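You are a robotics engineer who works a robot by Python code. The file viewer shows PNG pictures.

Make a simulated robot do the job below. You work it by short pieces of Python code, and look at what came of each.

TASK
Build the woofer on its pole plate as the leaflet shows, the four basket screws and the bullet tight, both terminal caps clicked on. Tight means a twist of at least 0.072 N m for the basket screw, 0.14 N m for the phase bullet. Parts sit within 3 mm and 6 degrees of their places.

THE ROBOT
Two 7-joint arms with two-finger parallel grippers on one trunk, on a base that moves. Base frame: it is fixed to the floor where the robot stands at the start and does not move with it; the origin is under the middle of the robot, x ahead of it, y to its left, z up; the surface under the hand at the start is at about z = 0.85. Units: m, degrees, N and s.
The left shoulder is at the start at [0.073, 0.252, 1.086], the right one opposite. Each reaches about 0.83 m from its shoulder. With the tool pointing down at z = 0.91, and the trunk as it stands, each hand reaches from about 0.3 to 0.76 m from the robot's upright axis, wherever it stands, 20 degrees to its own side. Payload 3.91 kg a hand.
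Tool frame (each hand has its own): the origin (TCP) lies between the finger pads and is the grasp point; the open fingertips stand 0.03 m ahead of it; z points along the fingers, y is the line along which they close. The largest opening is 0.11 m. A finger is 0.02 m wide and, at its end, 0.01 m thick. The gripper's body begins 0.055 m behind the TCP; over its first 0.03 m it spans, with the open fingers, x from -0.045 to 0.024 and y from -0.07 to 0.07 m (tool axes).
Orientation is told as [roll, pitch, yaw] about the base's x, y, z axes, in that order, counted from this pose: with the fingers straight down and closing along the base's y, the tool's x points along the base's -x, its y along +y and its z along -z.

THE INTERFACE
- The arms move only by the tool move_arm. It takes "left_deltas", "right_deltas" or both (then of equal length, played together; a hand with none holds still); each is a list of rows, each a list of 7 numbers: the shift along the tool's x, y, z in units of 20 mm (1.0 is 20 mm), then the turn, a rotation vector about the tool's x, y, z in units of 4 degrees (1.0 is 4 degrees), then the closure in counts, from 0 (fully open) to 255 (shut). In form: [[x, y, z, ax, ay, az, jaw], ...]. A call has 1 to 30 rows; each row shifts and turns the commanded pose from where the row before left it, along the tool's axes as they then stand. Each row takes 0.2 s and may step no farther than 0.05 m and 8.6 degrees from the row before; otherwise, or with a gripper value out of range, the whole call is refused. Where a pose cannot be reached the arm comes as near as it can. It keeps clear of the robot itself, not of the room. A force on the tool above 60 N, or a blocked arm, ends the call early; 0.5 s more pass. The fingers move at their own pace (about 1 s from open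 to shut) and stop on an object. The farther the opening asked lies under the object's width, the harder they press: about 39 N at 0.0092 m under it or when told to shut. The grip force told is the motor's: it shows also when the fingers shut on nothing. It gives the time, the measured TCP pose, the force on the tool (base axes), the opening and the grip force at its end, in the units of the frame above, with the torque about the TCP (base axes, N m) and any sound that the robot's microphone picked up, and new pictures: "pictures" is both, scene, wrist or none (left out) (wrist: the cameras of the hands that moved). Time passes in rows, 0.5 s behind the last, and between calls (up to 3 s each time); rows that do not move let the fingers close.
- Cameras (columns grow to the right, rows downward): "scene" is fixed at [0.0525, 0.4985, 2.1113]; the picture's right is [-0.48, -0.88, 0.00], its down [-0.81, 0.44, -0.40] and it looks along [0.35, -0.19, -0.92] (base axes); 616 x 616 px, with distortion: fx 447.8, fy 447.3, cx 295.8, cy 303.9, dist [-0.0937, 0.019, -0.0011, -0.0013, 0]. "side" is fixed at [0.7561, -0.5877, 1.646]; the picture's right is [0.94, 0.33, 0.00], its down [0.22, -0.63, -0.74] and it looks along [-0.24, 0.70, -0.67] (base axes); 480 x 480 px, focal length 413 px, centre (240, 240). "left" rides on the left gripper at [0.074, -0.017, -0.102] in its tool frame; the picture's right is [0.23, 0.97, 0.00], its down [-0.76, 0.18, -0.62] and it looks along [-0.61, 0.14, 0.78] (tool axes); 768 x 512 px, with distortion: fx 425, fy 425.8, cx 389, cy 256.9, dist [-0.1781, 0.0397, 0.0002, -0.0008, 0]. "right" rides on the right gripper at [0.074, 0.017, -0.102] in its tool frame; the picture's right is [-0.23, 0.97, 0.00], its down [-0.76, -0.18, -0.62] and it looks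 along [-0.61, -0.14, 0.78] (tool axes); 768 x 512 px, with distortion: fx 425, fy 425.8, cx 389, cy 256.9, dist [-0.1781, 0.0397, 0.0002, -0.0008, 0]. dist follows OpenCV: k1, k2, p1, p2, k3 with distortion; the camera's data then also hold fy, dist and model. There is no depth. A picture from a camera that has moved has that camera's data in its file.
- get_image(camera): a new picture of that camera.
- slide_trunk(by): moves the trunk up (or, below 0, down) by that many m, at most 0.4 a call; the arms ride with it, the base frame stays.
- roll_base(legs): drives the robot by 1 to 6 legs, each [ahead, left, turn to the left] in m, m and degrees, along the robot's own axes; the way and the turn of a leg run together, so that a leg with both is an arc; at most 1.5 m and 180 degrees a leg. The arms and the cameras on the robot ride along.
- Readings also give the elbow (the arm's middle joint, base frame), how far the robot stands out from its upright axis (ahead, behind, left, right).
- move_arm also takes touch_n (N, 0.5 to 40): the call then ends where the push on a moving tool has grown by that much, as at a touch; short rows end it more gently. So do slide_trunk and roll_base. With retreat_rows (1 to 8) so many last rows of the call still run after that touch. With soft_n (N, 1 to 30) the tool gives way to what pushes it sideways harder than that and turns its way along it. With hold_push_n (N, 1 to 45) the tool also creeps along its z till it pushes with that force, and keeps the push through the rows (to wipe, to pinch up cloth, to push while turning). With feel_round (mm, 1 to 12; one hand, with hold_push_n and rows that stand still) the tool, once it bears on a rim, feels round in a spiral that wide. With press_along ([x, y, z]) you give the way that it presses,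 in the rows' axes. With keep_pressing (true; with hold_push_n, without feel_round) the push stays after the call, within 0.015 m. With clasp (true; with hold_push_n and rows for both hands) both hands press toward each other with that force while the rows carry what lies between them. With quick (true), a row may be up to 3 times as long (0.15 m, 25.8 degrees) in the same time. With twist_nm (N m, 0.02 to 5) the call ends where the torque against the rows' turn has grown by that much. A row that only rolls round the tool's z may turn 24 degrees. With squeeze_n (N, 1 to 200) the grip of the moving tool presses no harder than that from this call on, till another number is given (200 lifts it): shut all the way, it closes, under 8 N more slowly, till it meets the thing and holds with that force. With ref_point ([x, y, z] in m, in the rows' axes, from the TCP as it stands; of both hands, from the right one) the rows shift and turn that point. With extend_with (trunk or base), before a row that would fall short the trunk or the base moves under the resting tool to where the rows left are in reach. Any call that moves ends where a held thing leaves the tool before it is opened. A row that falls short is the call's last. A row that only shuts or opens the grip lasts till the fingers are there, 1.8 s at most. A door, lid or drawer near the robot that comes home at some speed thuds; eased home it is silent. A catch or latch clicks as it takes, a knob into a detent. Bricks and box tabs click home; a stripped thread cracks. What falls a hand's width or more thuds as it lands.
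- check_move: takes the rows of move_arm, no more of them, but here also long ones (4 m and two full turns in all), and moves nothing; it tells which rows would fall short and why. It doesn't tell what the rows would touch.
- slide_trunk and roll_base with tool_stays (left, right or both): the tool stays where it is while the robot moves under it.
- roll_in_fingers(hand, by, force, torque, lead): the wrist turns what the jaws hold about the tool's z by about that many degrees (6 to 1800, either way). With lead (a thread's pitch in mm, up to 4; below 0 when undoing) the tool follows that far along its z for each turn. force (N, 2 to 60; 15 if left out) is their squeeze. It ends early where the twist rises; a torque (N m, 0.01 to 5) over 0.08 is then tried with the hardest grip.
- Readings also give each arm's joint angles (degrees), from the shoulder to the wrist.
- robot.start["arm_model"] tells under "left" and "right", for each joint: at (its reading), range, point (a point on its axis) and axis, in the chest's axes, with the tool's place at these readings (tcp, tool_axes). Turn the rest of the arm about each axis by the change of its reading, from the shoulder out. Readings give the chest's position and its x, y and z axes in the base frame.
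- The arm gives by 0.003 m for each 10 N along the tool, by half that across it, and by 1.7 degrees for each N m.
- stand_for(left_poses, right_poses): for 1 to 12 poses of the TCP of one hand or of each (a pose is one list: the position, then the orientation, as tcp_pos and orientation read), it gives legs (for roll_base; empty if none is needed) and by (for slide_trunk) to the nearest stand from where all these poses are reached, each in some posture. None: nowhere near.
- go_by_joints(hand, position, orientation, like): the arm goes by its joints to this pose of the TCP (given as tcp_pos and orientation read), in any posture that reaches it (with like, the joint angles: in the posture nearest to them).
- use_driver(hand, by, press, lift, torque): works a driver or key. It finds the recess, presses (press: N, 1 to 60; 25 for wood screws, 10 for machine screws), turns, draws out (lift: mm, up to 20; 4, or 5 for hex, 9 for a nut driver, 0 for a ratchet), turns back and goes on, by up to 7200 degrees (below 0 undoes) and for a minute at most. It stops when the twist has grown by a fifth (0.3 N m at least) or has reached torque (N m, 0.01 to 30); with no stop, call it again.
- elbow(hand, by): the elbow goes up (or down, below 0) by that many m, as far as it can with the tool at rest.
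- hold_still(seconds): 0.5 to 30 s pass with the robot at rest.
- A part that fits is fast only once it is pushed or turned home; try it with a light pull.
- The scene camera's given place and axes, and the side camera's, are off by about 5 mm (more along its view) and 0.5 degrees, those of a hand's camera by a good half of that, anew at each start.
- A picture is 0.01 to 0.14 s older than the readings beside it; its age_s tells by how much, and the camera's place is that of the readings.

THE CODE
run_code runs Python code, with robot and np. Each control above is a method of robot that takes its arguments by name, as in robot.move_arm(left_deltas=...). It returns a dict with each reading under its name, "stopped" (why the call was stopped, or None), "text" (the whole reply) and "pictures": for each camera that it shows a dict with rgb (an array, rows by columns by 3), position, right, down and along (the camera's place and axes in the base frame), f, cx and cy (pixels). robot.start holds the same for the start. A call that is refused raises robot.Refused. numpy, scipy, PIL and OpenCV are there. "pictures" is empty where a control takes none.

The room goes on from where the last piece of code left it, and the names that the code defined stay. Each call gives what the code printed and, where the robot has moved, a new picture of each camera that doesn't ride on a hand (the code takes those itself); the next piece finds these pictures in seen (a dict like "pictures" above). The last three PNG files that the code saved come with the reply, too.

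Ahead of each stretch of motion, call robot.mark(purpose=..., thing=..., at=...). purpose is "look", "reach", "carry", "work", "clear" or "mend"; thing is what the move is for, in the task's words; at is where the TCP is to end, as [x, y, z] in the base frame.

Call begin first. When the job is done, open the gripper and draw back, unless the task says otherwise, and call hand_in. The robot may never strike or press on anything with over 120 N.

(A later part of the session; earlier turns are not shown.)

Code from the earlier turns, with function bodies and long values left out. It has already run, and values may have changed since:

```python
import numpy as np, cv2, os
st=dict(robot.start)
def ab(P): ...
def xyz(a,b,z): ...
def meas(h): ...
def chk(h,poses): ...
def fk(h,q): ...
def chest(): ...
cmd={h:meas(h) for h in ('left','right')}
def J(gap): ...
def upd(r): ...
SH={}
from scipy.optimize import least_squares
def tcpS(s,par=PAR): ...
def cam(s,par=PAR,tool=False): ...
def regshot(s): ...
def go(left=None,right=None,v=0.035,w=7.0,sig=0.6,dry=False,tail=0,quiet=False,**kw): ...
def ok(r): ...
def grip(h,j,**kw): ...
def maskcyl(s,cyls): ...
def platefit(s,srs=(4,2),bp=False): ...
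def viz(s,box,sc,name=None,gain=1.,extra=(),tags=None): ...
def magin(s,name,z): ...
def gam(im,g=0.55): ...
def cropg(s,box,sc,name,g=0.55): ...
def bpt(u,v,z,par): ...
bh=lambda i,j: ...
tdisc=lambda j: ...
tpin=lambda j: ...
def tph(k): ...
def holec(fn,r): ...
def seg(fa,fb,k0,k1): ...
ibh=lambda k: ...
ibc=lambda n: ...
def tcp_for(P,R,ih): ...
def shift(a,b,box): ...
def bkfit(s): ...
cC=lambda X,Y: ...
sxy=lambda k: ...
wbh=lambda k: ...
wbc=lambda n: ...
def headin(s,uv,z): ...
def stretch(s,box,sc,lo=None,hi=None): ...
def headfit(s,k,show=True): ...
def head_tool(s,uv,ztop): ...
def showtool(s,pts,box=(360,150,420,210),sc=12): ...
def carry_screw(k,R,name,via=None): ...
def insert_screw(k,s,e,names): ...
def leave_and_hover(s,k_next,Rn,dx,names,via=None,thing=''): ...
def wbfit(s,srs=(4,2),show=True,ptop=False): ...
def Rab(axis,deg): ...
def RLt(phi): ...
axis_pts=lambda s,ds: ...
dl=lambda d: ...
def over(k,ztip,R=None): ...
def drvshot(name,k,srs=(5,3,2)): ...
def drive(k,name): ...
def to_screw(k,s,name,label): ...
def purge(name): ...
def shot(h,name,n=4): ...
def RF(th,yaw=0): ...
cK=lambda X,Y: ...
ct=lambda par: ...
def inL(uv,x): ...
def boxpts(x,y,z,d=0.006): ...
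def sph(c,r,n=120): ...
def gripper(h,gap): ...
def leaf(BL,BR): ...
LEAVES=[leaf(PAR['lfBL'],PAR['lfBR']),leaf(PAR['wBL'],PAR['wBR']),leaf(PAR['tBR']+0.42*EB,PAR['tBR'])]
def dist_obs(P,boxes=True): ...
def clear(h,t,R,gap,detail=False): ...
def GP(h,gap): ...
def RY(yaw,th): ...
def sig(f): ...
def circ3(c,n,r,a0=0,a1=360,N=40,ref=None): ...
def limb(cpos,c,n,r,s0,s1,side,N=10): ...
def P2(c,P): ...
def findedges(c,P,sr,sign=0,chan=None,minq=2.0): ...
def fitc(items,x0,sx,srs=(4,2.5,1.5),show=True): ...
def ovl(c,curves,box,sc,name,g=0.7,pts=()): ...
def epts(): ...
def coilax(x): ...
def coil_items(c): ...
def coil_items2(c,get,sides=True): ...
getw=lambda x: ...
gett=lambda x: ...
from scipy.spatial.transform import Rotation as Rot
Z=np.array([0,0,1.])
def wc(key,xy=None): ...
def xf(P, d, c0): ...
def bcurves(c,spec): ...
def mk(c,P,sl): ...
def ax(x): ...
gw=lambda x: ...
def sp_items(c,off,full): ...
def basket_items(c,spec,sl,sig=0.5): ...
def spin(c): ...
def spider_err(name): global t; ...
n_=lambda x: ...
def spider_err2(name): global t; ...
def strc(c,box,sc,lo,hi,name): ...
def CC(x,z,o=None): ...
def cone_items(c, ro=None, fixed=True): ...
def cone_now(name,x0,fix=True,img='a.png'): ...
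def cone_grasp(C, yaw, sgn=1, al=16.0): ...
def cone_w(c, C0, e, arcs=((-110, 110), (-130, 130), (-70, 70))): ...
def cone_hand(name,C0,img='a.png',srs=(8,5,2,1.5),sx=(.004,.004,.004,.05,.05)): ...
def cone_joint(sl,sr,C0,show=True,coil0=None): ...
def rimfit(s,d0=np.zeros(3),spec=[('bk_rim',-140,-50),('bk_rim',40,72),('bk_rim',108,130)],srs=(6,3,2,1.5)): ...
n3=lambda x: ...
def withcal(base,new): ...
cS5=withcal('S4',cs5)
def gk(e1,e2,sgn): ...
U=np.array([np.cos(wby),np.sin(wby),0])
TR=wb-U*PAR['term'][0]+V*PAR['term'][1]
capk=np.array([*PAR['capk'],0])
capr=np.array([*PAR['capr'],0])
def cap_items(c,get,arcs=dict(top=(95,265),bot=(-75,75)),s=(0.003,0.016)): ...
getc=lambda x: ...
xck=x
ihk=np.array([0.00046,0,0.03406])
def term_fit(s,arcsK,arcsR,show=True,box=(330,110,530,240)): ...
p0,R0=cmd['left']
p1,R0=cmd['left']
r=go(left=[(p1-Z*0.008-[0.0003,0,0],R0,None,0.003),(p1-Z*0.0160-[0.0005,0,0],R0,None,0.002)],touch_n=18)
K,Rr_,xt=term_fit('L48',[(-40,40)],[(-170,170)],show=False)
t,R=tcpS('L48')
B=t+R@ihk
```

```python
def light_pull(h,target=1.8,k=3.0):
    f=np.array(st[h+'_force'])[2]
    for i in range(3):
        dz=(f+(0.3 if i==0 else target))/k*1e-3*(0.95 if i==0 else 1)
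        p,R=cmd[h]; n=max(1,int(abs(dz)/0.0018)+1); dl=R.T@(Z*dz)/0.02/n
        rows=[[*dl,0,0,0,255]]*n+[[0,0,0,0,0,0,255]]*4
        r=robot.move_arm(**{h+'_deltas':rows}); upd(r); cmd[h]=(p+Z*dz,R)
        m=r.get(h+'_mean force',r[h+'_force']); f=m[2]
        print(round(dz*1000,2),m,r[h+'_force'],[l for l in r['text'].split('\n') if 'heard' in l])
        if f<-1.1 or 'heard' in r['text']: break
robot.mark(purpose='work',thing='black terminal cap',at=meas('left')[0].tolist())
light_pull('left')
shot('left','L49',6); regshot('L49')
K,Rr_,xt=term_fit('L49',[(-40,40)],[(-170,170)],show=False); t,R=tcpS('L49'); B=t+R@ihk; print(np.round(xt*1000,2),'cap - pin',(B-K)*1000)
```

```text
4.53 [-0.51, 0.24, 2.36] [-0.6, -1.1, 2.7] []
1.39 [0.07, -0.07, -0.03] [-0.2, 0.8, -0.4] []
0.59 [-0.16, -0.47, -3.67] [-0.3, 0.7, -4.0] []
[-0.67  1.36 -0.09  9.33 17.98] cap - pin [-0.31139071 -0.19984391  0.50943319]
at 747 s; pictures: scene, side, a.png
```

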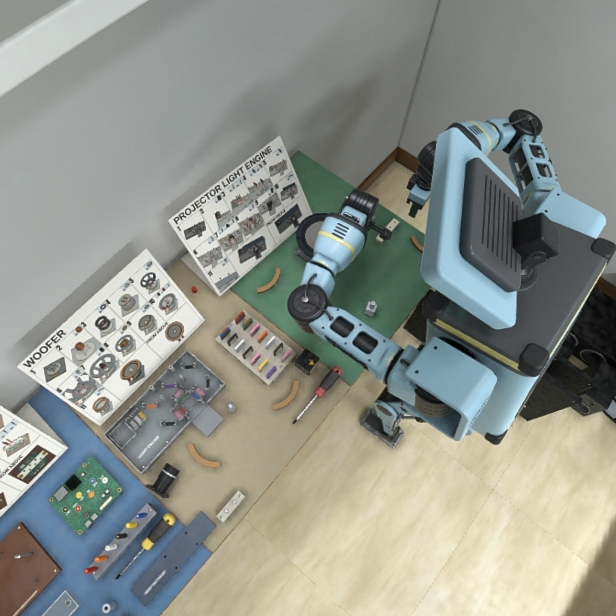

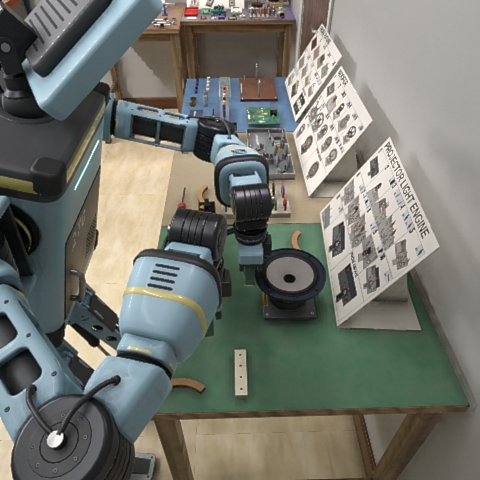

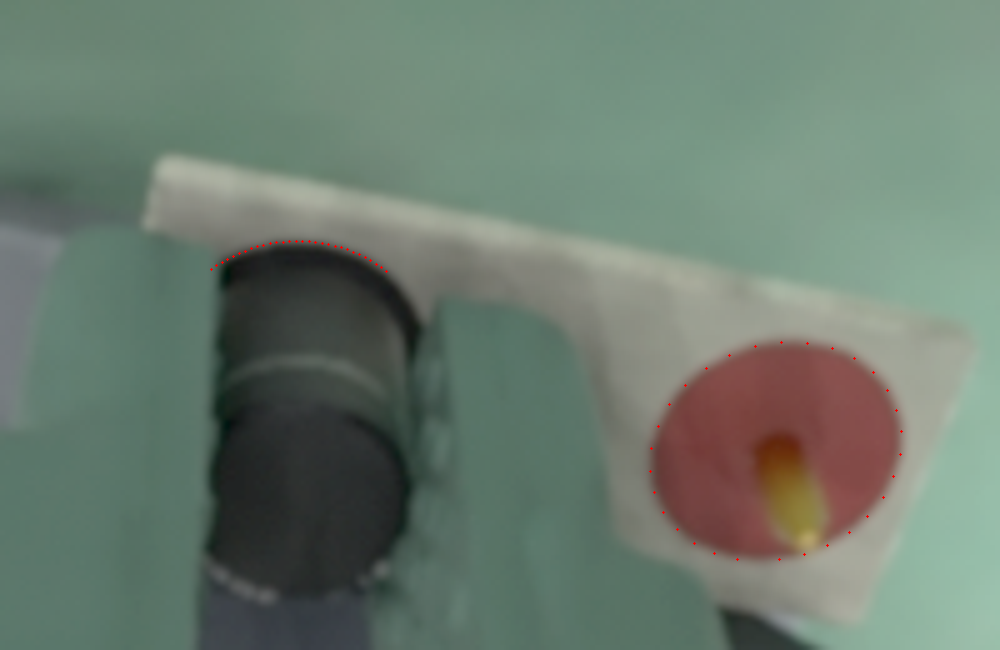

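```python
robot.mark(purpose='clear',thing='black terminal cap',at=(meas('left')[0]+Z*0.04).tolist())
r=grip('left',J(0.021))
def leafcurves(L):
    O,u,up=L['O'],L['u'],L['up']; s=np.linspace(0,1,60)[:,None]
    return [O+u*L['L']*s,O+up*0.305*s,O+u*L['L']+up*0.305*s]
cur=leafcurves(LEAVES[0])+leafcurves(LEAVES[1])+[circ3(capr+Z*0.8498,Z,0.007,N=14),circ3(capr+Z*0.868,Z,0.007,N=14)]
ovl(cam('L41'),cur,(0,170,400,340),2.8,'a.png',g=0.9)
ovl(cam('L23'),cur,(280,0,560,380),2.6,'b.png',g=0.9)
ovl(cS5,cur,(130,200,250,340),7,'c.png',g=0.9)
for s in SH:
    try: c=cam(s)
    except: continue
    d=capr+Z*0.86-c['position']
    if d@c['along']<0.05: continue
    uv=P2(c,(capr+Z*0.86)[None])[0]
    if 0<uv[0]<768 and 0<uv[1]<330 and np.linalg.norm(d)<0.6:
        u,v=uv.astype(int); p=c['rgb'][max(0,v-8):v+9,max(0,u-8):u+9].reshape(-1,3).astype(float); red=((p[:,0]>1.8*p[:,1])&(p[:,0]>60)).sum()
        if red: print(s,np.round(uv),'dist %.3f'%np.linalg.norm(d),red)
```

```text
left ab [ 0.5421 -0.1756] [0.5696, 0.0174, 0.9798] [-0.1, 0.2, 20.0] F [0.3, 0.5, -0.3] T [0.0, 0.0, 0.02] gap 0.0207 grip 0.2 err [1.9 0.6 1.6] q [91.5, 6.1, -80.6, 88.1, 74.9, -97.0, 80.0]
L1 [510. 317.] dist 0.532 151
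L23 [425. 111.] dist 0.395 9
at 748 s; pictures: scene, side, a.png, b.png, c.png
```

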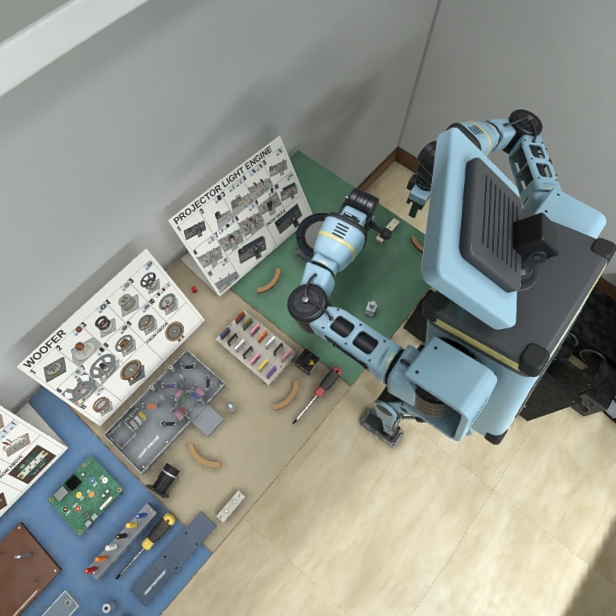

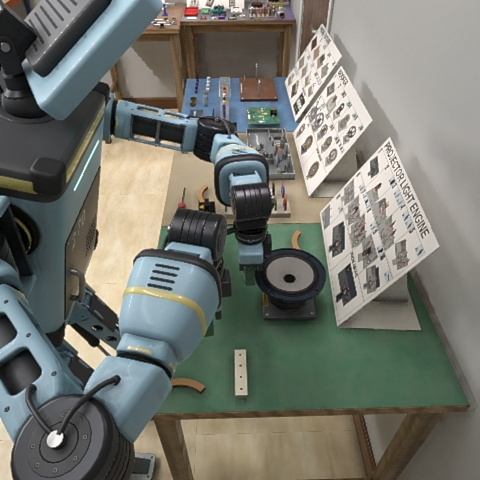

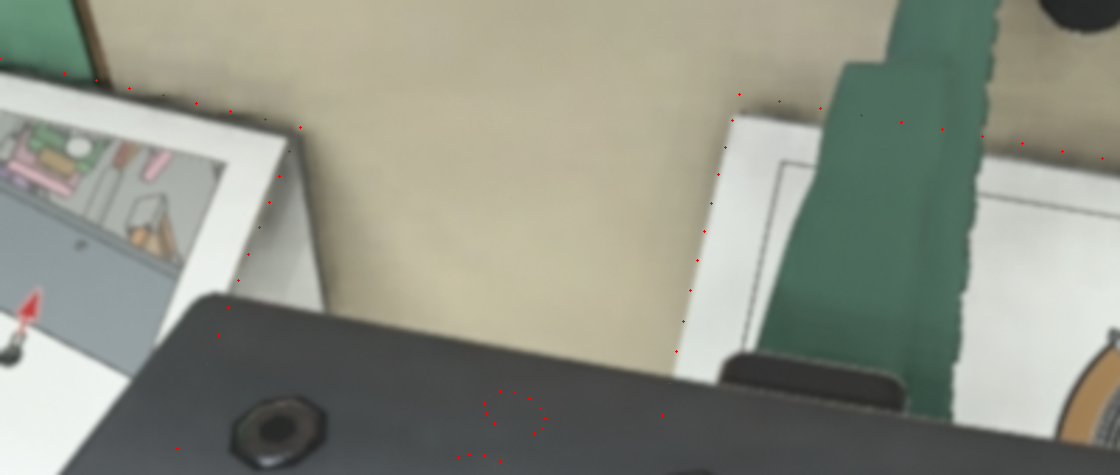

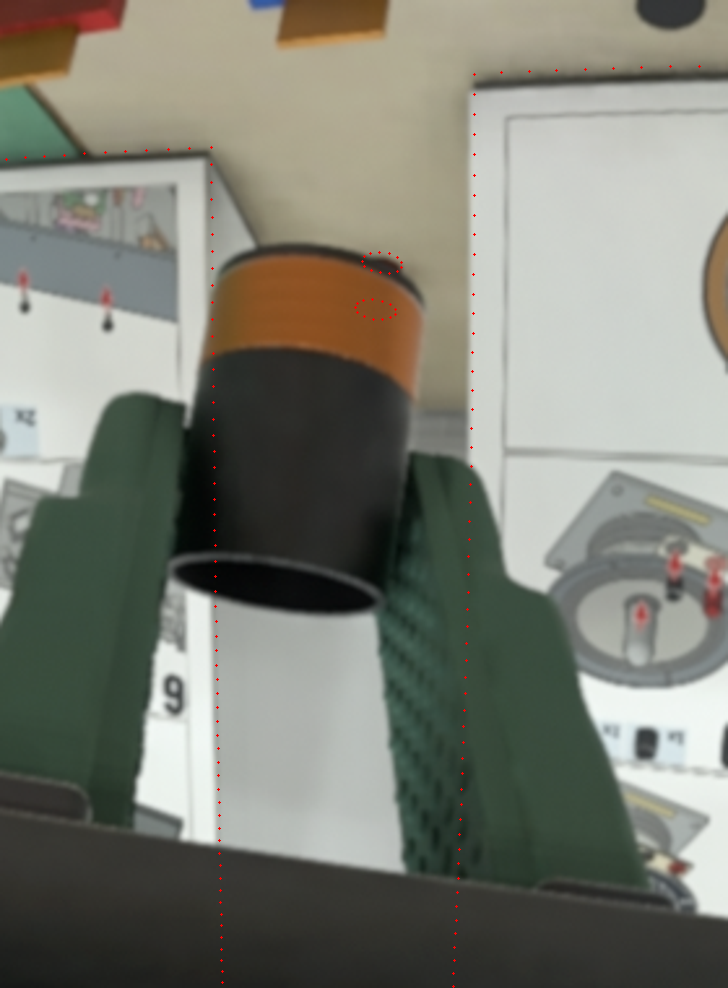

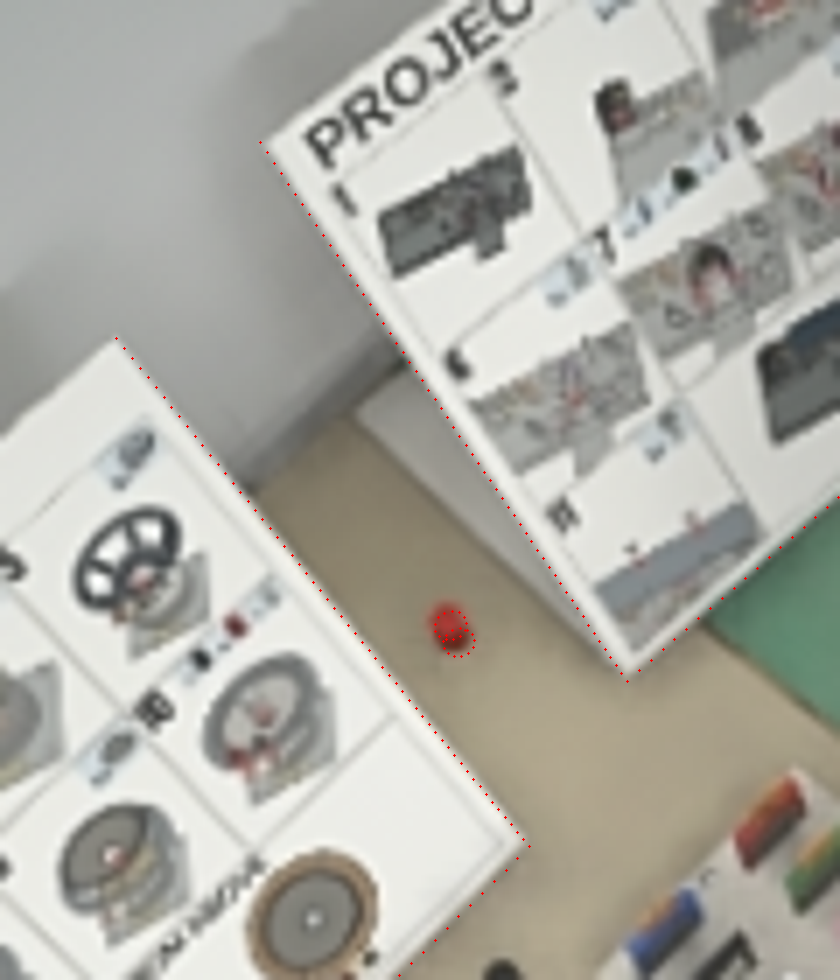

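```python
def lf(x,k):
    O=x[5*k:5*k+3]; yw,le=x[5*k+3],x[5*k+4]
    f=np.array([np.cos(yw),np.sin(yw),0]); u=np.array([f[1],-f[0],0]); up=f*np.sin(le)+Z*np.cos(le)
    return O,u,up
Lw=LEAVES[1]; Ow=Lw['O']+Lw['u']*Lw['L']
x0=np.r_[LEAVES[0]['O']+[0.002,0.001,0.003],np.arctan2(LEAVES[0]['up'][1],LEAVES[0]['up'][0]),np.radians(29.7),Ow+[0.002,0.001,0.003],np.arctan2(Lw['up'][1],Lw['up'][0]),np.radians(29.7),capr[:2]+[0.002,0.002],np.zeros(15)]
cams={'L41':cam('L41'),'L23':cam('L23'),'R66':cam('R66'),'S':cS5,'D':cam('D3')}
oi={k:12+3*i for i,k in enumerate(cams)}
def LI(s,k,kind,s0,s1,sig=0.5):
    def f(x):
        O,u,up=lf(x,k); d=up if kind=='side' else (u if k==0 else -u)
        return O+x[oi[s]:oi[s]+3]+np.outer(np.linspace(s0,s1,12),d)
    return dict(c=cams[s],tag=s+str(k)+kind,fn=f,chan=(0.33,0.33,0.33),sig=sig)
its=[LI('L41',0,'bot',0.005,0.06),LI('L41',0,'side',0.004,0.035),LI('L41',1,'bot',0.003,0.012),LI('L41',1,'bot',0.045,0.06),LI('L41',1,'side',0.004,0.04),
     LI('L23',0,'bot',0.005,0.2),LI('L23',1,'bot',0.005,0.12),LI('L23',1,'side',0.005,0.09),LI('L23',0,'side',0.003,0.03),
     LI('R66',0,'bot',0.02,0.09),LI('R66',1,'bot',0.005,0.09),LI('R66',1,'side',0.004,0.04),
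     LI('S',0,'bot',0.01,0.13),LI('S',0,'side',0.13,0.29),LI('S',1,'bot',0.01,0.35),LI('S',1,'side',0.01,0.29),
     LI('D',0,'side',0.01,0.07),LI('D',0,'bot',0.02,0.12),LI('D',1,'bot',0.01,0.2)]
cS_=cams['S']
its.append(dict(c=cS_,tag='capS',fn=lambda x:circ3(np.r_[x[10:12],0.868]+x[oi['S']:oi['S']+3],Z,0.007,90,270,14,cS_['position']-capr),chan=(1,-1,0),k=0.5))
its.append(dict(c=cS_,tag='capS2',fn=lambda x:circ3(np.r_[x[10:12],0.850]+x[oi['S']:oi['S']+3],Z,0.007,-90,90,14,cS_['position']-capr),chan=(1,-1,0),k=0.5))
its.append(dict(c=cS_,tag='capk',fn=lambda x:circ3(np.r_[xck[:2],0.868]+x[oi['S']:oi['S']+3],Z,0.007,90,270,14,cS_['position']-capk),chan=(.3,.3,.3),k=0.6))
its.append(dict(c=cS_,tag='capk2',fn=lambda x:circ3(np.r_[xck[:2],0.850]+x[oi['S']:oi['S']+3],Z,0.007,-90,90,14,cS_['position']-capk),chan=(.3,.3,.3),k=0.6))
sx=[.004,.004,.002,.02,.02]*2+[.004,.004]+[.0007]*9+[.003]*6
x,sd=fitc(its,x0,sx,srs=(5,3,2,1.5)); xl=x
print(np.round(x[:12],4),np.round(sd[:12]*1000,1),np.round(x[12:]*1000,1))
print(ab(x[:3]),ab(x[5:8]),np.degrees(x[[3,4,8,9]]),ab(np.r_[x[10:12],0]))
ovl(cams['L41'],[i['fn'](x) for i in its if i['c'] is cams['L41']],(0,170,500,340),2.2,'a.png',g=0.9)
ovl(cS5,[i['fn'](x) for i in its if i['c'] is cS5],(130,200,250,360),6,'c.png',g=0.9)
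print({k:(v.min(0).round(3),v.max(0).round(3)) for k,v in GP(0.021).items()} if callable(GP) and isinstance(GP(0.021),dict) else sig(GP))
```

```text
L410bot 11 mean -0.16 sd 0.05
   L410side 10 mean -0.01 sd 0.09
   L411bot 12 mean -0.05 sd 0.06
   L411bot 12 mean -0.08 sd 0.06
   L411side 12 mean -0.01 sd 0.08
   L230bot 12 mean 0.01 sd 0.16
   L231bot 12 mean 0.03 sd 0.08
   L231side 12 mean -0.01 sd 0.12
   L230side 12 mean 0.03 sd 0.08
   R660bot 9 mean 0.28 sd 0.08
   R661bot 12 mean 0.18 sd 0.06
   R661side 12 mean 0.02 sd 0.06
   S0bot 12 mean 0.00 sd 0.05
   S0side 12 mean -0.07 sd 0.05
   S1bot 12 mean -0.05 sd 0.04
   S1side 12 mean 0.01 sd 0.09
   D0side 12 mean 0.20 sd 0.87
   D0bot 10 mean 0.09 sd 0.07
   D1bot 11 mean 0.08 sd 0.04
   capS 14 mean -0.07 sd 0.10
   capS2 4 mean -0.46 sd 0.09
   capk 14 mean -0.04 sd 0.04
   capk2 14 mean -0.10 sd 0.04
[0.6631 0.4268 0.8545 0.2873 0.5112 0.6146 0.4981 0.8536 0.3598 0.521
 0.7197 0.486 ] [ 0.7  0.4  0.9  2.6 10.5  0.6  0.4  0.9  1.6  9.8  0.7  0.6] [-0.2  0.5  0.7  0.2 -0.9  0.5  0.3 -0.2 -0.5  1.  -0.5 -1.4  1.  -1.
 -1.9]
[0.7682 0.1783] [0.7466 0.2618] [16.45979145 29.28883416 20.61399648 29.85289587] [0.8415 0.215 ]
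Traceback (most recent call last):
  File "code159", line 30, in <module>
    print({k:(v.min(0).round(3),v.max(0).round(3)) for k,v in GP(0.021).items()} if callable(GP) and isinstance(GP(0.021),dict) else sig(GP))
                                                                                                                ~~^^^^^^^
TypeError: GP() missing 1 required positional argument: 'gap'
at 748 s; pictures: a.png, c.png
```

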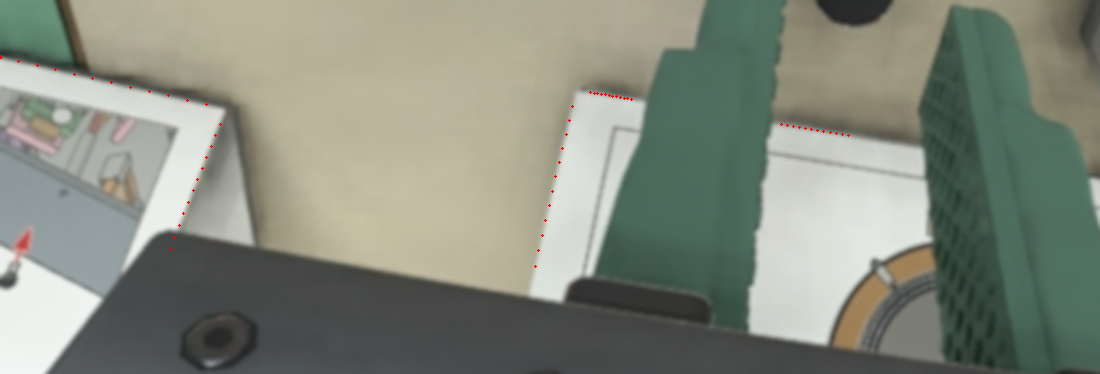

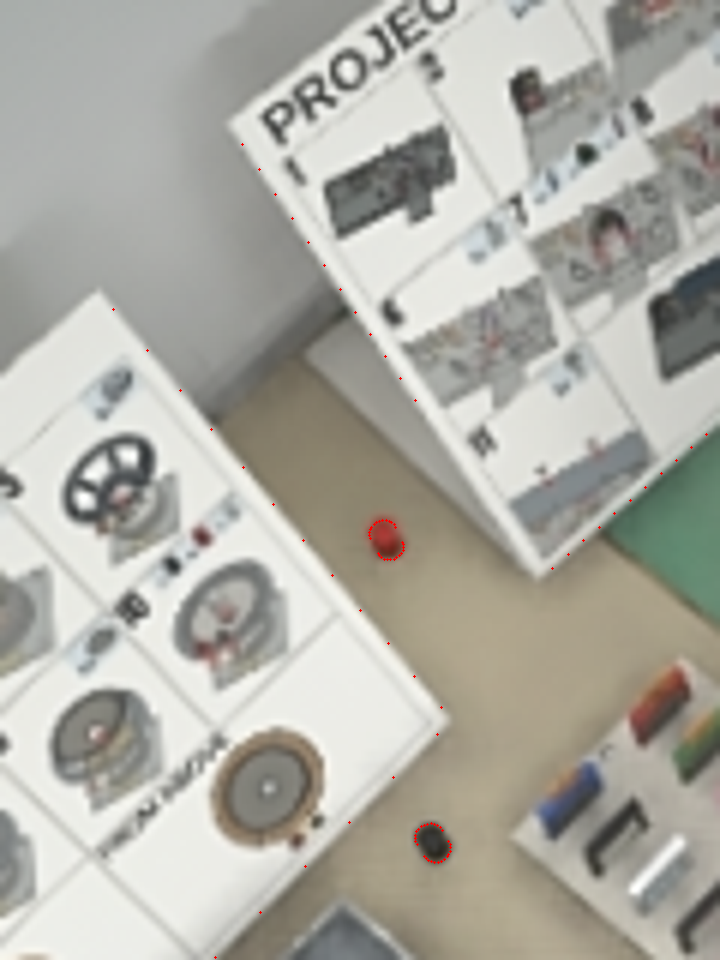

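```python
for k in (0,1):
    O,u,up=lf(xl,k); n=np.cross(u,up); n=n if n[2]>0 else -n
    L=LEAVES[k]; O0=O-up*0.004
    L.update(O=O0 if k==0 else O0-u*L['L'],u=u,up=up,n=n)
capr=np.r_[xl[10:12],0]
g=GP('left',0.021)
print({k:(np.round(v.min(0),3).tolist(),np.round(v.max(0),3).tolist()) for k,v in g.items()})
res=[]
for yw in (-164,-167,-170,-173,-176,-180):
  for th in (44,47,50,53,56):
    R=RY(yw,-th)
    for dz,dd in ((0.8655,0.0255),(0.8645,0.025)):
        T=capr+Z*dz-R[:,2]*dd
        res.append((round(clear('left',T,R,0.021)*1000,1),yw,th,dz,dd))
res.sort(reverse=True)
for b in res[:12]:
    R=RY(b[1],-b[2]); T=capr+Z*b[3]-R[:,2]*b[4]; print(b,clear('left',T,R,0.021,True), np.round(R[:,2],2))
```

```text
{'fing': ([-0.01, -0.028, -0.055], [0.01, 0.028, 0.03]), 'rail': ([-0.024, -0.054, -0.1], [0.024, 0.054, -0.055]), 'box': ([-0.045, -0.018, -0.092], [-0.024, 0.018, -0.056]), 'flange': ([-0.041, -0.041, -0.15], [0.041, 0.041, -0.1]), 'motor': ([-0.062, -0.062, -0.251], [0.061, 0.061, -0.129]), 'cam': ([0.057, -0.046, -0.142], [0.111, 0.008, -0.088])}
(5.3, -176, 56, 0.8655, 0.0255) {'fing': 6, 'rail': 5, 'box': 24, 'flange': 14, 'motor': 12, 'cam': 41} [ 0.76  0.33 -0.56]
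(4.3, -176, 56, 0.8645, 0.025) {'fing': 6, 'rail': 4, 'box': 22, 'flange': 13, 'motor': 11, 'cam': 40} [ 0.76  0.33 -0.56]
(3.6, -176, 53, 0.8655, 0.0255) {'fing': 6, 'rail': 4, 'box': 28, 'flange': 23, 'motor': 21, 'cam': 36} [ 0.73  0.32 -0.6 ]
(3.3, -173, 50, 0.8655, 0.0255) {'fing': 3, 'rail': 4, 'box': 26, 'flange': 31, 'motor': 31, 'cam': 34} [ 0.68  0.34 -0.64]
(3.1, -173, 53, 0.8645, 0.025) {'fing': 3, 'rail': 5, 'box': 24, 'flange': 22, 'motor': 20, 'cam': 38} [ 0.71  0.36 -0.6 ]
(3.0, -173, 53, 0.8655, 0.0255) {'fing': 3, 'rail': 6, 'box': 25, 'flange': 23, 'motor': 21, 'cam': 39} [ 0.71  0.36 -0.6 ]
(3.0, -173, 50, 0.8645, 0.025) {'fing': 3, 'rail': 3, 'box': 25, 'flange': 30, 'motor': 29, 'cam': 33} [ 0.68  0.34 -0.64]
(2.9, -173, 56, 0.8645, 0.025) {'fing': 3, 'rail': 7, 'box': 22, 'flange': 13, 'motor': 11, 'cam': 42} [ 0.74  0.37 -0.56]
(2.8, -173, 56, 0.8655, 0.0255) {'fing': 3, 'rail': 8, 'box': 24, 'flange': 14, 'motor': 12, 'cam': 43} [ 0.74  0.37 -0.56]
(2.6, -176, 53, 0.8645, 0.025) {'fing': 6, 'rail': 3, 'box': 27, 'flange': 22, 'motor': 20, 'cam': 35} [ 0.73  0.32 -0.6 ]
(2.1, -180, 56, 0.8655, 0.0255) {'fing': 9, 'rail': 2, 'box': 24, 'flange': 14, 'motor': 12, 'cam': 38} [ 0.78  0.28 -0.56]
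(2.0, -173, 47, 0.8655, 0.0255) {'fing': 4, 'rail': 2, 'box': 26, 'flange': 39, 'motor': 39, 'cam': 29} [ 0.65  0.33 -0.68]
at 748 s; pictures: none, as the robot has not moved
```

```python
am=robot.start['arm_model']['left']
print([j['range'] for j in am['joints']] if 'joints' in am else am)
cmd['left']=meas('left'); p0,R0=cmd['left']
def redpose(yw,th,dz=0.8655,dd=0.0255):
    R=RY(yw,-th); return capr+Z*dz-R[:,2]*dd,R
for yw,mid in ((-175,-90),(185,90)):
    T,R=redpose(yw,56)
    Rm=Rab('b',0)@RY(mid,0) if False else None
    # half-way pose: lean 28 forward, rolled by mid
    Rm=RY(0,28)@Rot.from_rotvec([0,0,np.radians(-mid)]).as_matrix()
    pre=T-R[:,2]*0.085+Z*0.01
    print(yw,ab(pre),pre[2],chk('left',[(p0+Z*0.04,R0),(xyz(0.62,0.03,1.02),Rm),(pre+Z*0.03-U*0.02,R),(pre,R),(T,R)]))
```

```text
{'at': [143.76, 37.39, -78.01, 111.64, 117.58, -106.17, 80.31], 'range': [[-66.0, 170.0], [-23.0, 147.0], [-147.0, 147.0], [2.0, 144.0], [-164.0, 164.0], [-115.0, 115.0], [-172.0, 172.0]], 'point': [[0.02, 0.182, 0.0], [0.02, 0.252, 0.0], [0.0669, 0.3126, 0.064], [0.1818, 0.4308, 0.2313], [0.1967, 0.3461, 0.2876], [0.1962, 0.1484, 0.3551], [0.2243, 0.1484, 0.3079]], 'axis': [[0.0, -1.0, 0.0], [-0.8065, 0.0, 0.5912], [-0.4697, -0.6072, -0.6408], [0.8635, -0.165, -0.4766], [0.0025, 0.9464, -0.3231], [-0.8468, -0.1698, -0.504], [-0.5115, 0.0005, 0.8593]], 'slides': [False, False, False, False, False, False, False], 'tcp': [0.2934, 0.1483, 0.1919], 'tool_axes': [[-0.8593, -0.0016, -0.5115], [-0.0011, 1.0, -0.0012], [0.5115, -0.0005, -0.8593]]}
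-175 [0.7502 0.207 ] 0.9372908158335176 every row is in reach
185 [0.7502 0.207 ] 0.9372908158335176 every row is in reach
at 748 s; pictures: scene, side
```

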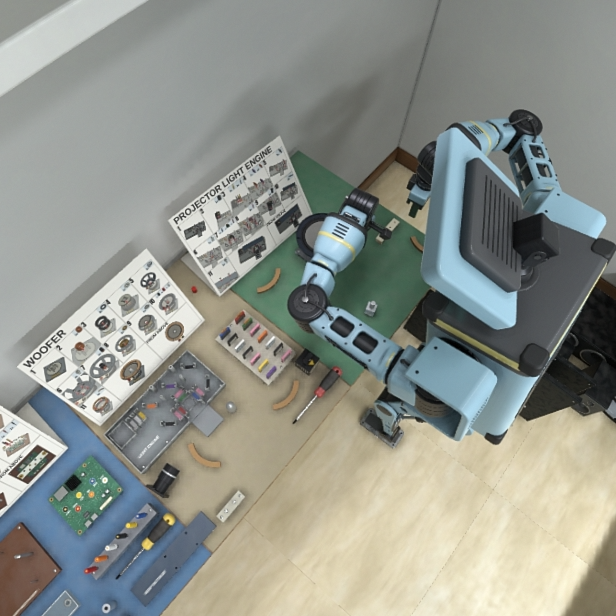

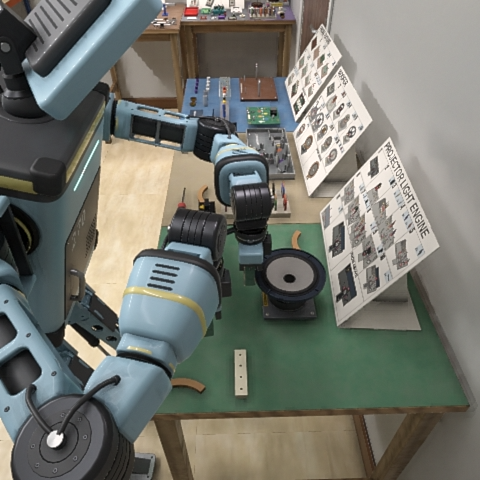

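```python
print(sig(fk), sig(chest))
q0=np.array(st['left_joint angles']); o=fk('left',q0); print([np.round(a,3) for a in o] if isinstance(o,(tuple,list)) else o)
RNG=np.array(am['range'])
def ik(h,T,R,q,w=0.002):
    def res(z):
        o=fk(h,z); return np.r_[(o[0]-T)*100,Rot.from_matrix(o[1].T@R).as_rotvec()*10,(z-q)*w]
    s=least_squares(res,np.clip(q,RNG[:,0]+.01,RNG[:,1]-.01),bounds=(RNG[:,0],RNG[:,1])); return s.x,np.abs(s.fun[:6]).max()
from scipy.spatial.transform import Slerp
def sim(h,poses,q,p,R,n=8):
    for P1,R1 in poses:
        sl=Slerp([0,1],Rot.from_matrix([R,R1]))
        for s in np.linspace(0,1,n+1)[1:]: q,e=ik(h,p*(1-s)+P1*s,sl(s).as_matrix(),q)
        p,R=P1,R1; print('   ',np.round(q),round(e,3))
    return q
for yw,mid in ((-175,-90),(185,90)):
    T,R=redpose(yw,56); Rm=RY(0,28)@Rot.from_rotvec([0,0,np.radians(-mid)]).as_matrix(); pre=T-R[:,2]*0.085+Z*0.01
    R2=RY(yw-40,-56); T2=TR+Z*0.959-R2[:,2]*0.0255
    poses=[(p0+Z*0.04,R0),(xyz(0.62,0.03,1.02),Rm),(pre+Z*0.03-U*0.02,R),(T,R),(pre+Z*0.06-U*0.03,R),(T2+Z*0.04,R2),(T2,R2)]
    print(yw,chk('left',poses)); sim('left',poses,q0,p0,R0)
```

```text
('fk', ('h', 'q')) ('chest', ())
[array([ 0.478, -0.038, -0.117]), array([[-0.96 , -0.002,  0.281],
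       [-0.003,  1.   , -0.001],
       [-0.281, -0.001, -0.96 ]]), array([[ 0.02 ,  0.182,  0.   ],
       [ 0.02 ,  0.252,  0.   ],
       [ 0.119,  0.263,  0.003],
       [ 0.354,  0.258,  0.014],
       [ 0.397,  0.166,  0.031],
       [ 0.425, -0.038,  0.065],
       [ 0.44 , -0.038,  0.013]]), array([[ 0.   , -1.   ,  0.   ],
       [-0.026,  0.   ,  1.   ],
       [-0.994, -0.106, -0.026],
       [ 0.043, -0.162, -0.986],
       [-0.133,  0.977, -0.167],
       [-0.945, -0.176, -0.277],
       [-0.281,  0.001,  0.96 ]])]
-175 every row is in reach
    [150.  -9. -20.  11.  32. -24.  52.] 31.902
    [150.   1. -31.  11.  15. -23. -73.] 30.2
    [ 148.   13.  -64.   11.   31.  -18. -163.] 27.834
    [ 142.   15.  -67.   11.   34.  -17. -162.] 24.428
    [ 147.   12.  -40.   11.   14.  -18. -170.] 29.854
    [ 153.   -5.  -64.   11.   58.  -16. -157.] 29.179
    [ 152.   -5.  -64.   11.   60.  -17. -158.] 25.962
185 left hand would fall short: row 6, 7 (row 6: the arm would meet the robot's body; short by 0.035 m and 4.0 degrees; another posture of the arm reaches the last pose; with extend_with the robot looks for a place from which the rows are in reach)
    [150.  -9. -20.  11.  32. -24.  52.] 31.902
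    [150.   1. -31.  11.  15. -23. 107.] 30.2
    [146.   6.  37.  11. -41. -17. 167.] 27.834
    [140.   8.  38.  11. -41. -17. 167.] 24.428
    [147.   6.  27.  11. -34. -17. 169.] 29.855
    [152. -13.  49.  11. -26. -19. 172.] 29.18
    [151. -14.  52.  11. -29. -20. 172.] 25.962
at 748 s; pictures: scene, side
```

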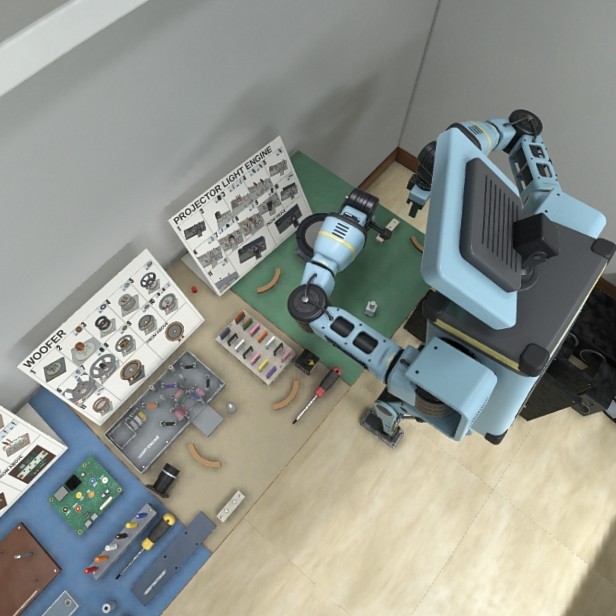

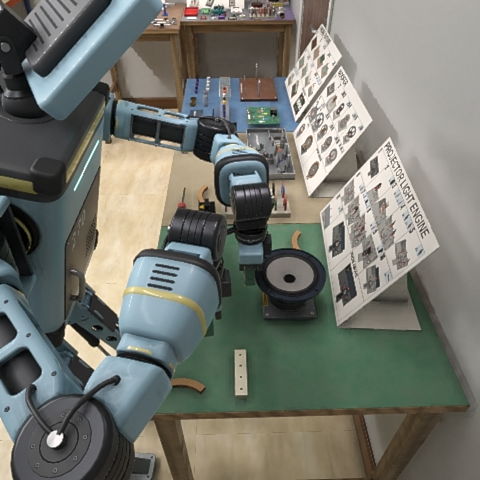

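```python
TRc,RR=redpose(-175,56)
Rm=RY(0,28)@Rot.from_rotvec([0,0,np.radians(90)]).as_matrix()
pre=TRc-RR[:,2]*0.085+Z*0.012; pre2=TRc-RR[:,2]*0.035+Z*0.004
W=[(p0+Z*0.035,R0,None,0.012),(xyz(0.62,0.03,1.02),Rm,J(0.021),0.04),(pre+Z*0.02-U*0.015,RR,J(0.021),0.035),(pre2,RR,J(0.021),0.016)]
for a,b in zip(W[1:-1],W[2:]):
    sl=Slerp([0,1],Rot.from_matrix([a[1],b[1]]))
    print([round(clear('left',a[0]*(1-s)+b[0]*s,sl(s).as_matrix(),0.021)*1000) for s in np.linspace(0,1,7)])
robot.mark(purpose='reach',thing='red terminal cap',at=TRc.tolist())
r=go(left=W); print(r['stopped'])
shot('left','L50',6); regshot('L50')
cur=leafcurves(LEAVES[0])+leafcurves(LEAVES[1])+[circ3(capr+Z*0.8498,Z,0.007,N=14),circ3(capr+Z*0.868,Z,0.007,N=14)]
ovl(cam('L50'),cur,(0,0,768,512),1.5,'a.png',g=0.8)
```

```text
[153, 118, 86, 62, 46, 52, 41]
[41, 32, 23, 17, 14, 11, 5]
left ab [0.7927 0.211 ] [0.6752, 0.4659, 0.9018] [-0.2, 56.1, -155.3] F [0.0, 0.1, -0.9] T [0.02, 0.02, 0.0] gap 0.0207 grip 0.0 err [ 1.   0.8 -1.5] q [98.5, 41.2, -116.2, 73.6, 17.5, -31.8, -83.3]
None
at 756 s; pictures: scene, side, a.png
```

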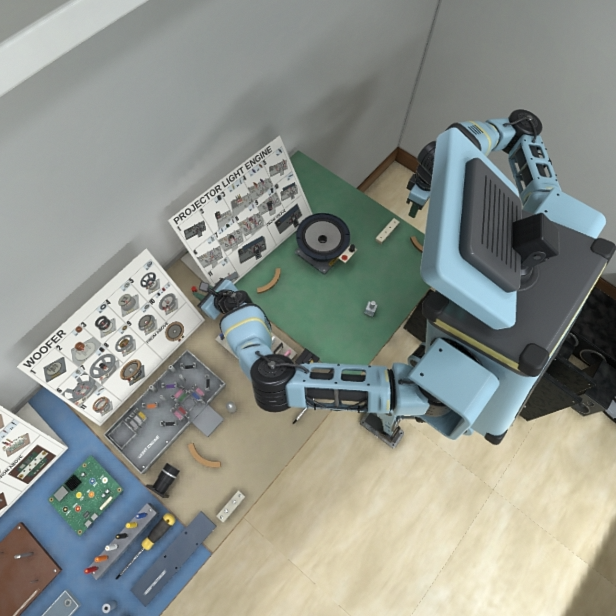

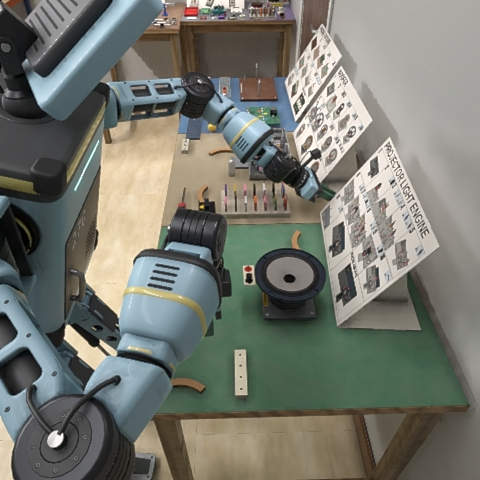

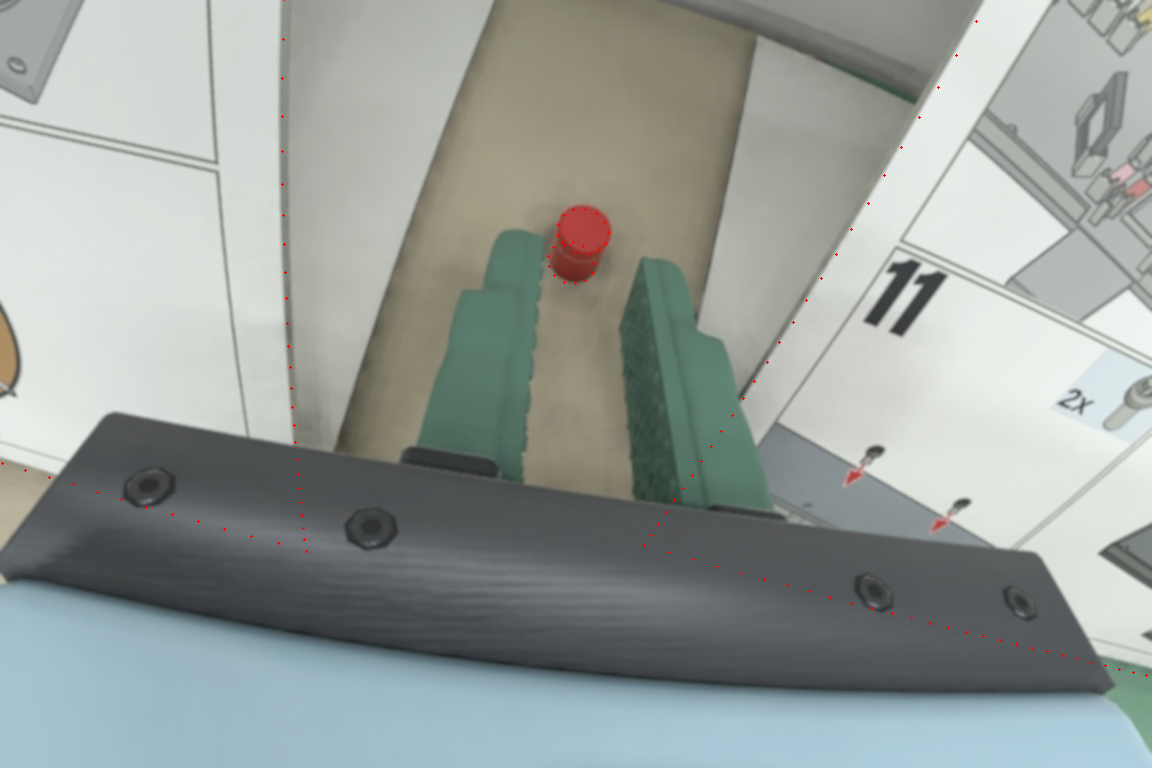

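```python
c=cam('L50'); t,R=tcpS('L50')
its=cap_items(c,getc)
for i in its: i['chan']=(0.3,-1,-0.5)
x,sd=fitc(its,[*capr[:2],0.8498,xck[3],xck[4]],[.003,.003,.0004,.0003,.0003]); print(np.round(x*1000,2),np.round(sd*1000,2),(x[:2]-capr[:2])*1000); xcr=x
ovl(c,[i['fn'](x) for i in its],(350,120,430,200),10,'a.png',g=0.7)
# leaflet edge offsets in this picture
for k,(s0,s1) in ((0,(0.07,0.16)),(1,(0.04,0.16))):
    O,u,up=lf(xl,k)
    it=[dict(c=c,tag='edge%d'%k,fn=lambda y:O+u*y[0]+np.outer(np.linspace(s0,s1,15),up),chan=(.33,.33,.33))]
    y,_=fitc(it,[0],[.003],srs=(3,2)); print(y*1000)
capr2=np.r_[x[:2],0]
T=capr2+Z*0.8655-RR[:,2]*0.0255
print((T-t)*1000, R.T@(T-t)*1000, clear('left',T,RR,0.021,True))
```

```text
top 20 mean 0.06 sd 0.15
   bot 20 mean 0.03 sd 0.10
   l 8 mean -0.04 sd 0.27
   r 7 mean 0.52 sd 0.53
[720.65 485.97 849.85   7.12  18.85] [0.24 0.07 0.4  0.06 0.24] [ 0.902606   -0.07983572]
   edge0 10 mean 0.01 sd 0.34
[-0.43087301]
   edge1 10 mean 0.00 sd 0.07
[-0.47734316]
[ 26.79196525  11.90062237 -22.84814347] [-2.62468132  0.5146073  37.07179658] {'fing': 4, 'rail': 5, 'box': 24, 'flange': 14, 'motor': 12, 'cam': 41}
at 756 s; pictures: a.png
```

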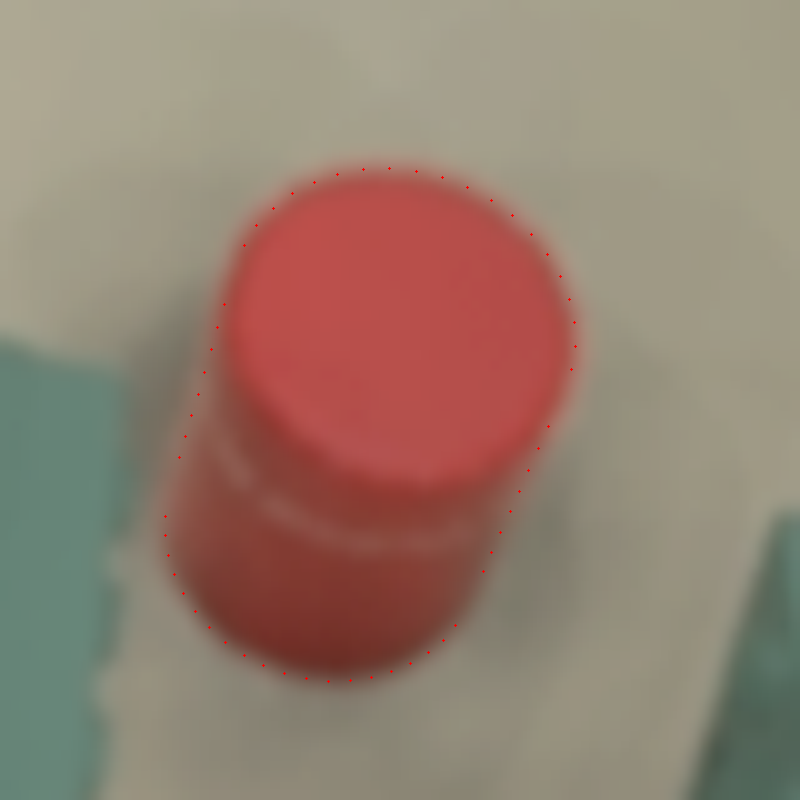

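```python
p0,R0=cmd['left']; d=T-Z*0.0004-t
r=go(left=[(p0+d*0.5,R0,None,0.008),(p0+d,R0,None,0.004)],touch_n=3); print(r['stopped'])
shot('left','L51',6); regshot('L51')
c=cam('L51'); t,R=tcpS('L51')
its=[i for i in cap_items(c,getc)]
for i in its: i['chan']=(0.3,-1,-0.5)
x,sd=fitc(its,xcr,[.003,.003,.0007,1e-6,1e-6],show=False); print('bottom in tool',R.T@(x[:3]-t)*1000,'grasp pt',R.T@(x[:3]+Z*0.0152-t)*1000)
ovl(c,[i['fn'](x) for i in its],(320,120,470,250),6,'a.png',g=0.7)
```

```text
left ab [0.8211 0.2121] [0.7015, 0.4765, 0.8794] [-0.2, 56.1, -155.3] F [0.8, -0.3, 0.3] T [0.0, 0.0, -0.01] gap 0.0207 grip 0.0 err [ 0.5 -0.5 -0.7] q [95.0, 34.7, -116.2, 60.2, 19.2, -25.2, -83.8]
None
bottom in tool [-11.95303054  -0.16256563  33.9451446 ] grasp pt [ 0.66136926 -0.21401687 25.46491639]
at 758 s; pictures: scene, side, a.png
```

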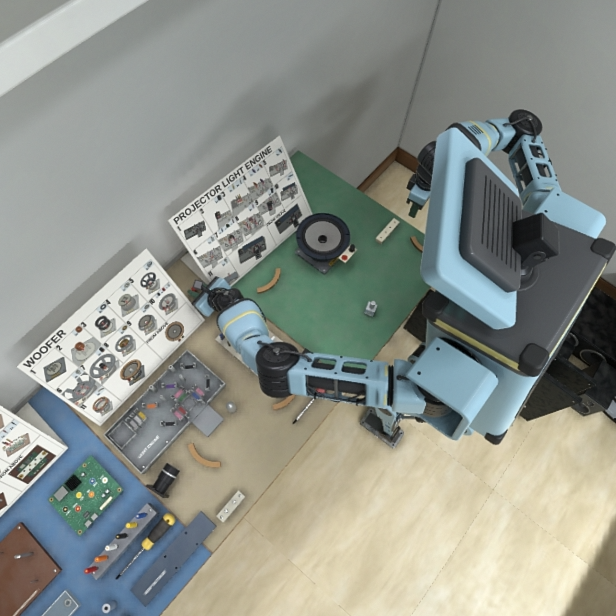

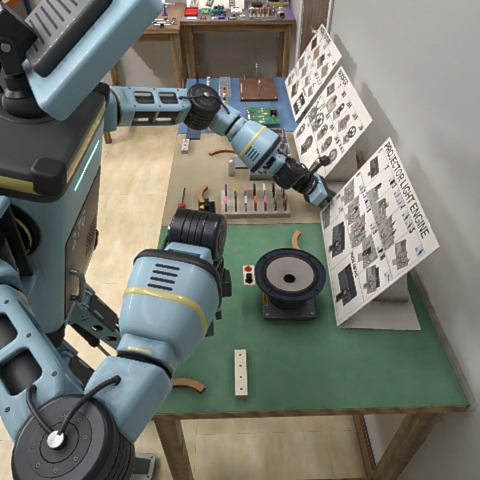

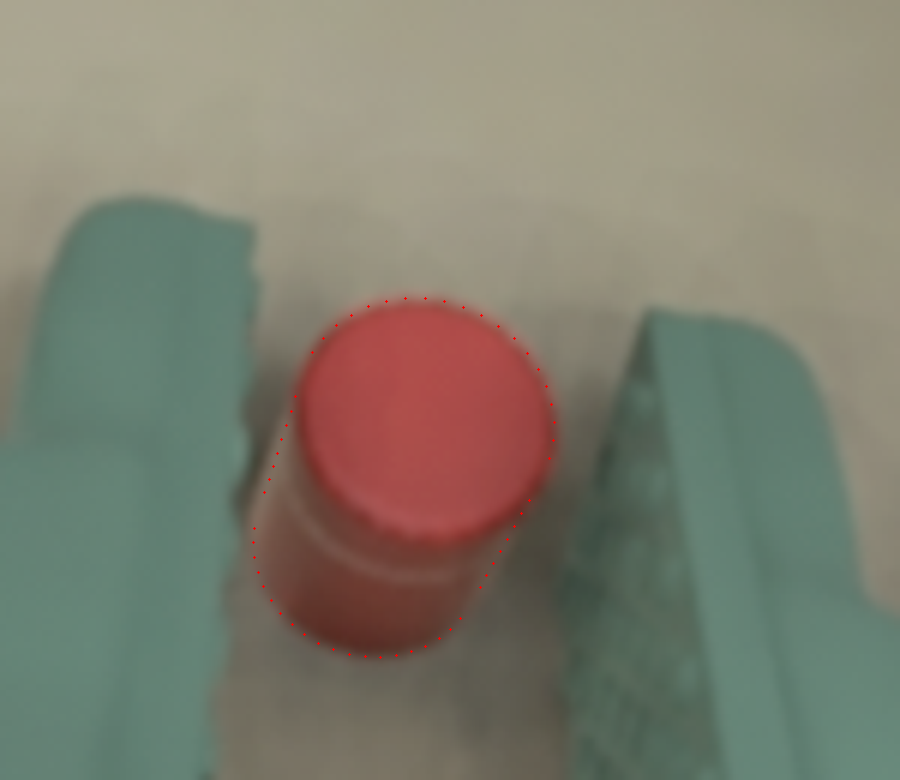

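```python
r=grip('left',255,squeeze_n=28)
shot('left','L52',6); regshot('L52')
upR=R.T@Z; ihr0=R.T@(x[:3]-t)
def red_in_hand(s,x0=None,img='b.png'):
    c=cam(s,tool=True)
    e1=np.array([0,1.,0]); e2=np.cross(upR,e1)
    def get(x): n=upR+x[3]*e1+x[4]*e2; return x[:3],n/np.linalg.norm(n),xcr[3],xcr[4]
    its=[i for i in cap_items(c,get,arcs=dict(top=(120,265),bot=(-50,50))) if i['tag'] in('top','bot')]
    for i in its: i['chan']=(0.5,-1,-0.3)
    x,sd=fitc(its,[*ihr0,0,0] if x0 is None else x0,[.001,.001,.0005,.03,.05],srs=(3,2,1.5)); print(np.round(x[:3]*1000,2),np.degrees(x[3:]),np.round(sd*1000,2))
    ovl(c,[i['fn'](x) for i in its],(320,120,470,250),6,img,g=0.7); return x
xr=red_in_hand('L52')
```

```text
left ab [0.821  0.2122] [0.7014, 0.4765, 0.8796] [-0.2, 56.1, -155.3] F [0.6, -0.5, 0.6] T [0.02, -0.01, -0.03] gap 0.014 grip 23.6 err [ 0.4 -0.5 -0.5] q [95.0, 34.7, -116.1, 60.2, 19.1, -25.2, -83.8]
   top 20 mean 0.02 sd 0.13
   bot 14 mean -0.02 sd 0.23
[-11.96  -0.1   33.91] [-0.27708545 -0.16172262] [ 0.34  0.16  0.46 10.2   9.98]
at 759 s; pictures: scene, side, b.png
```

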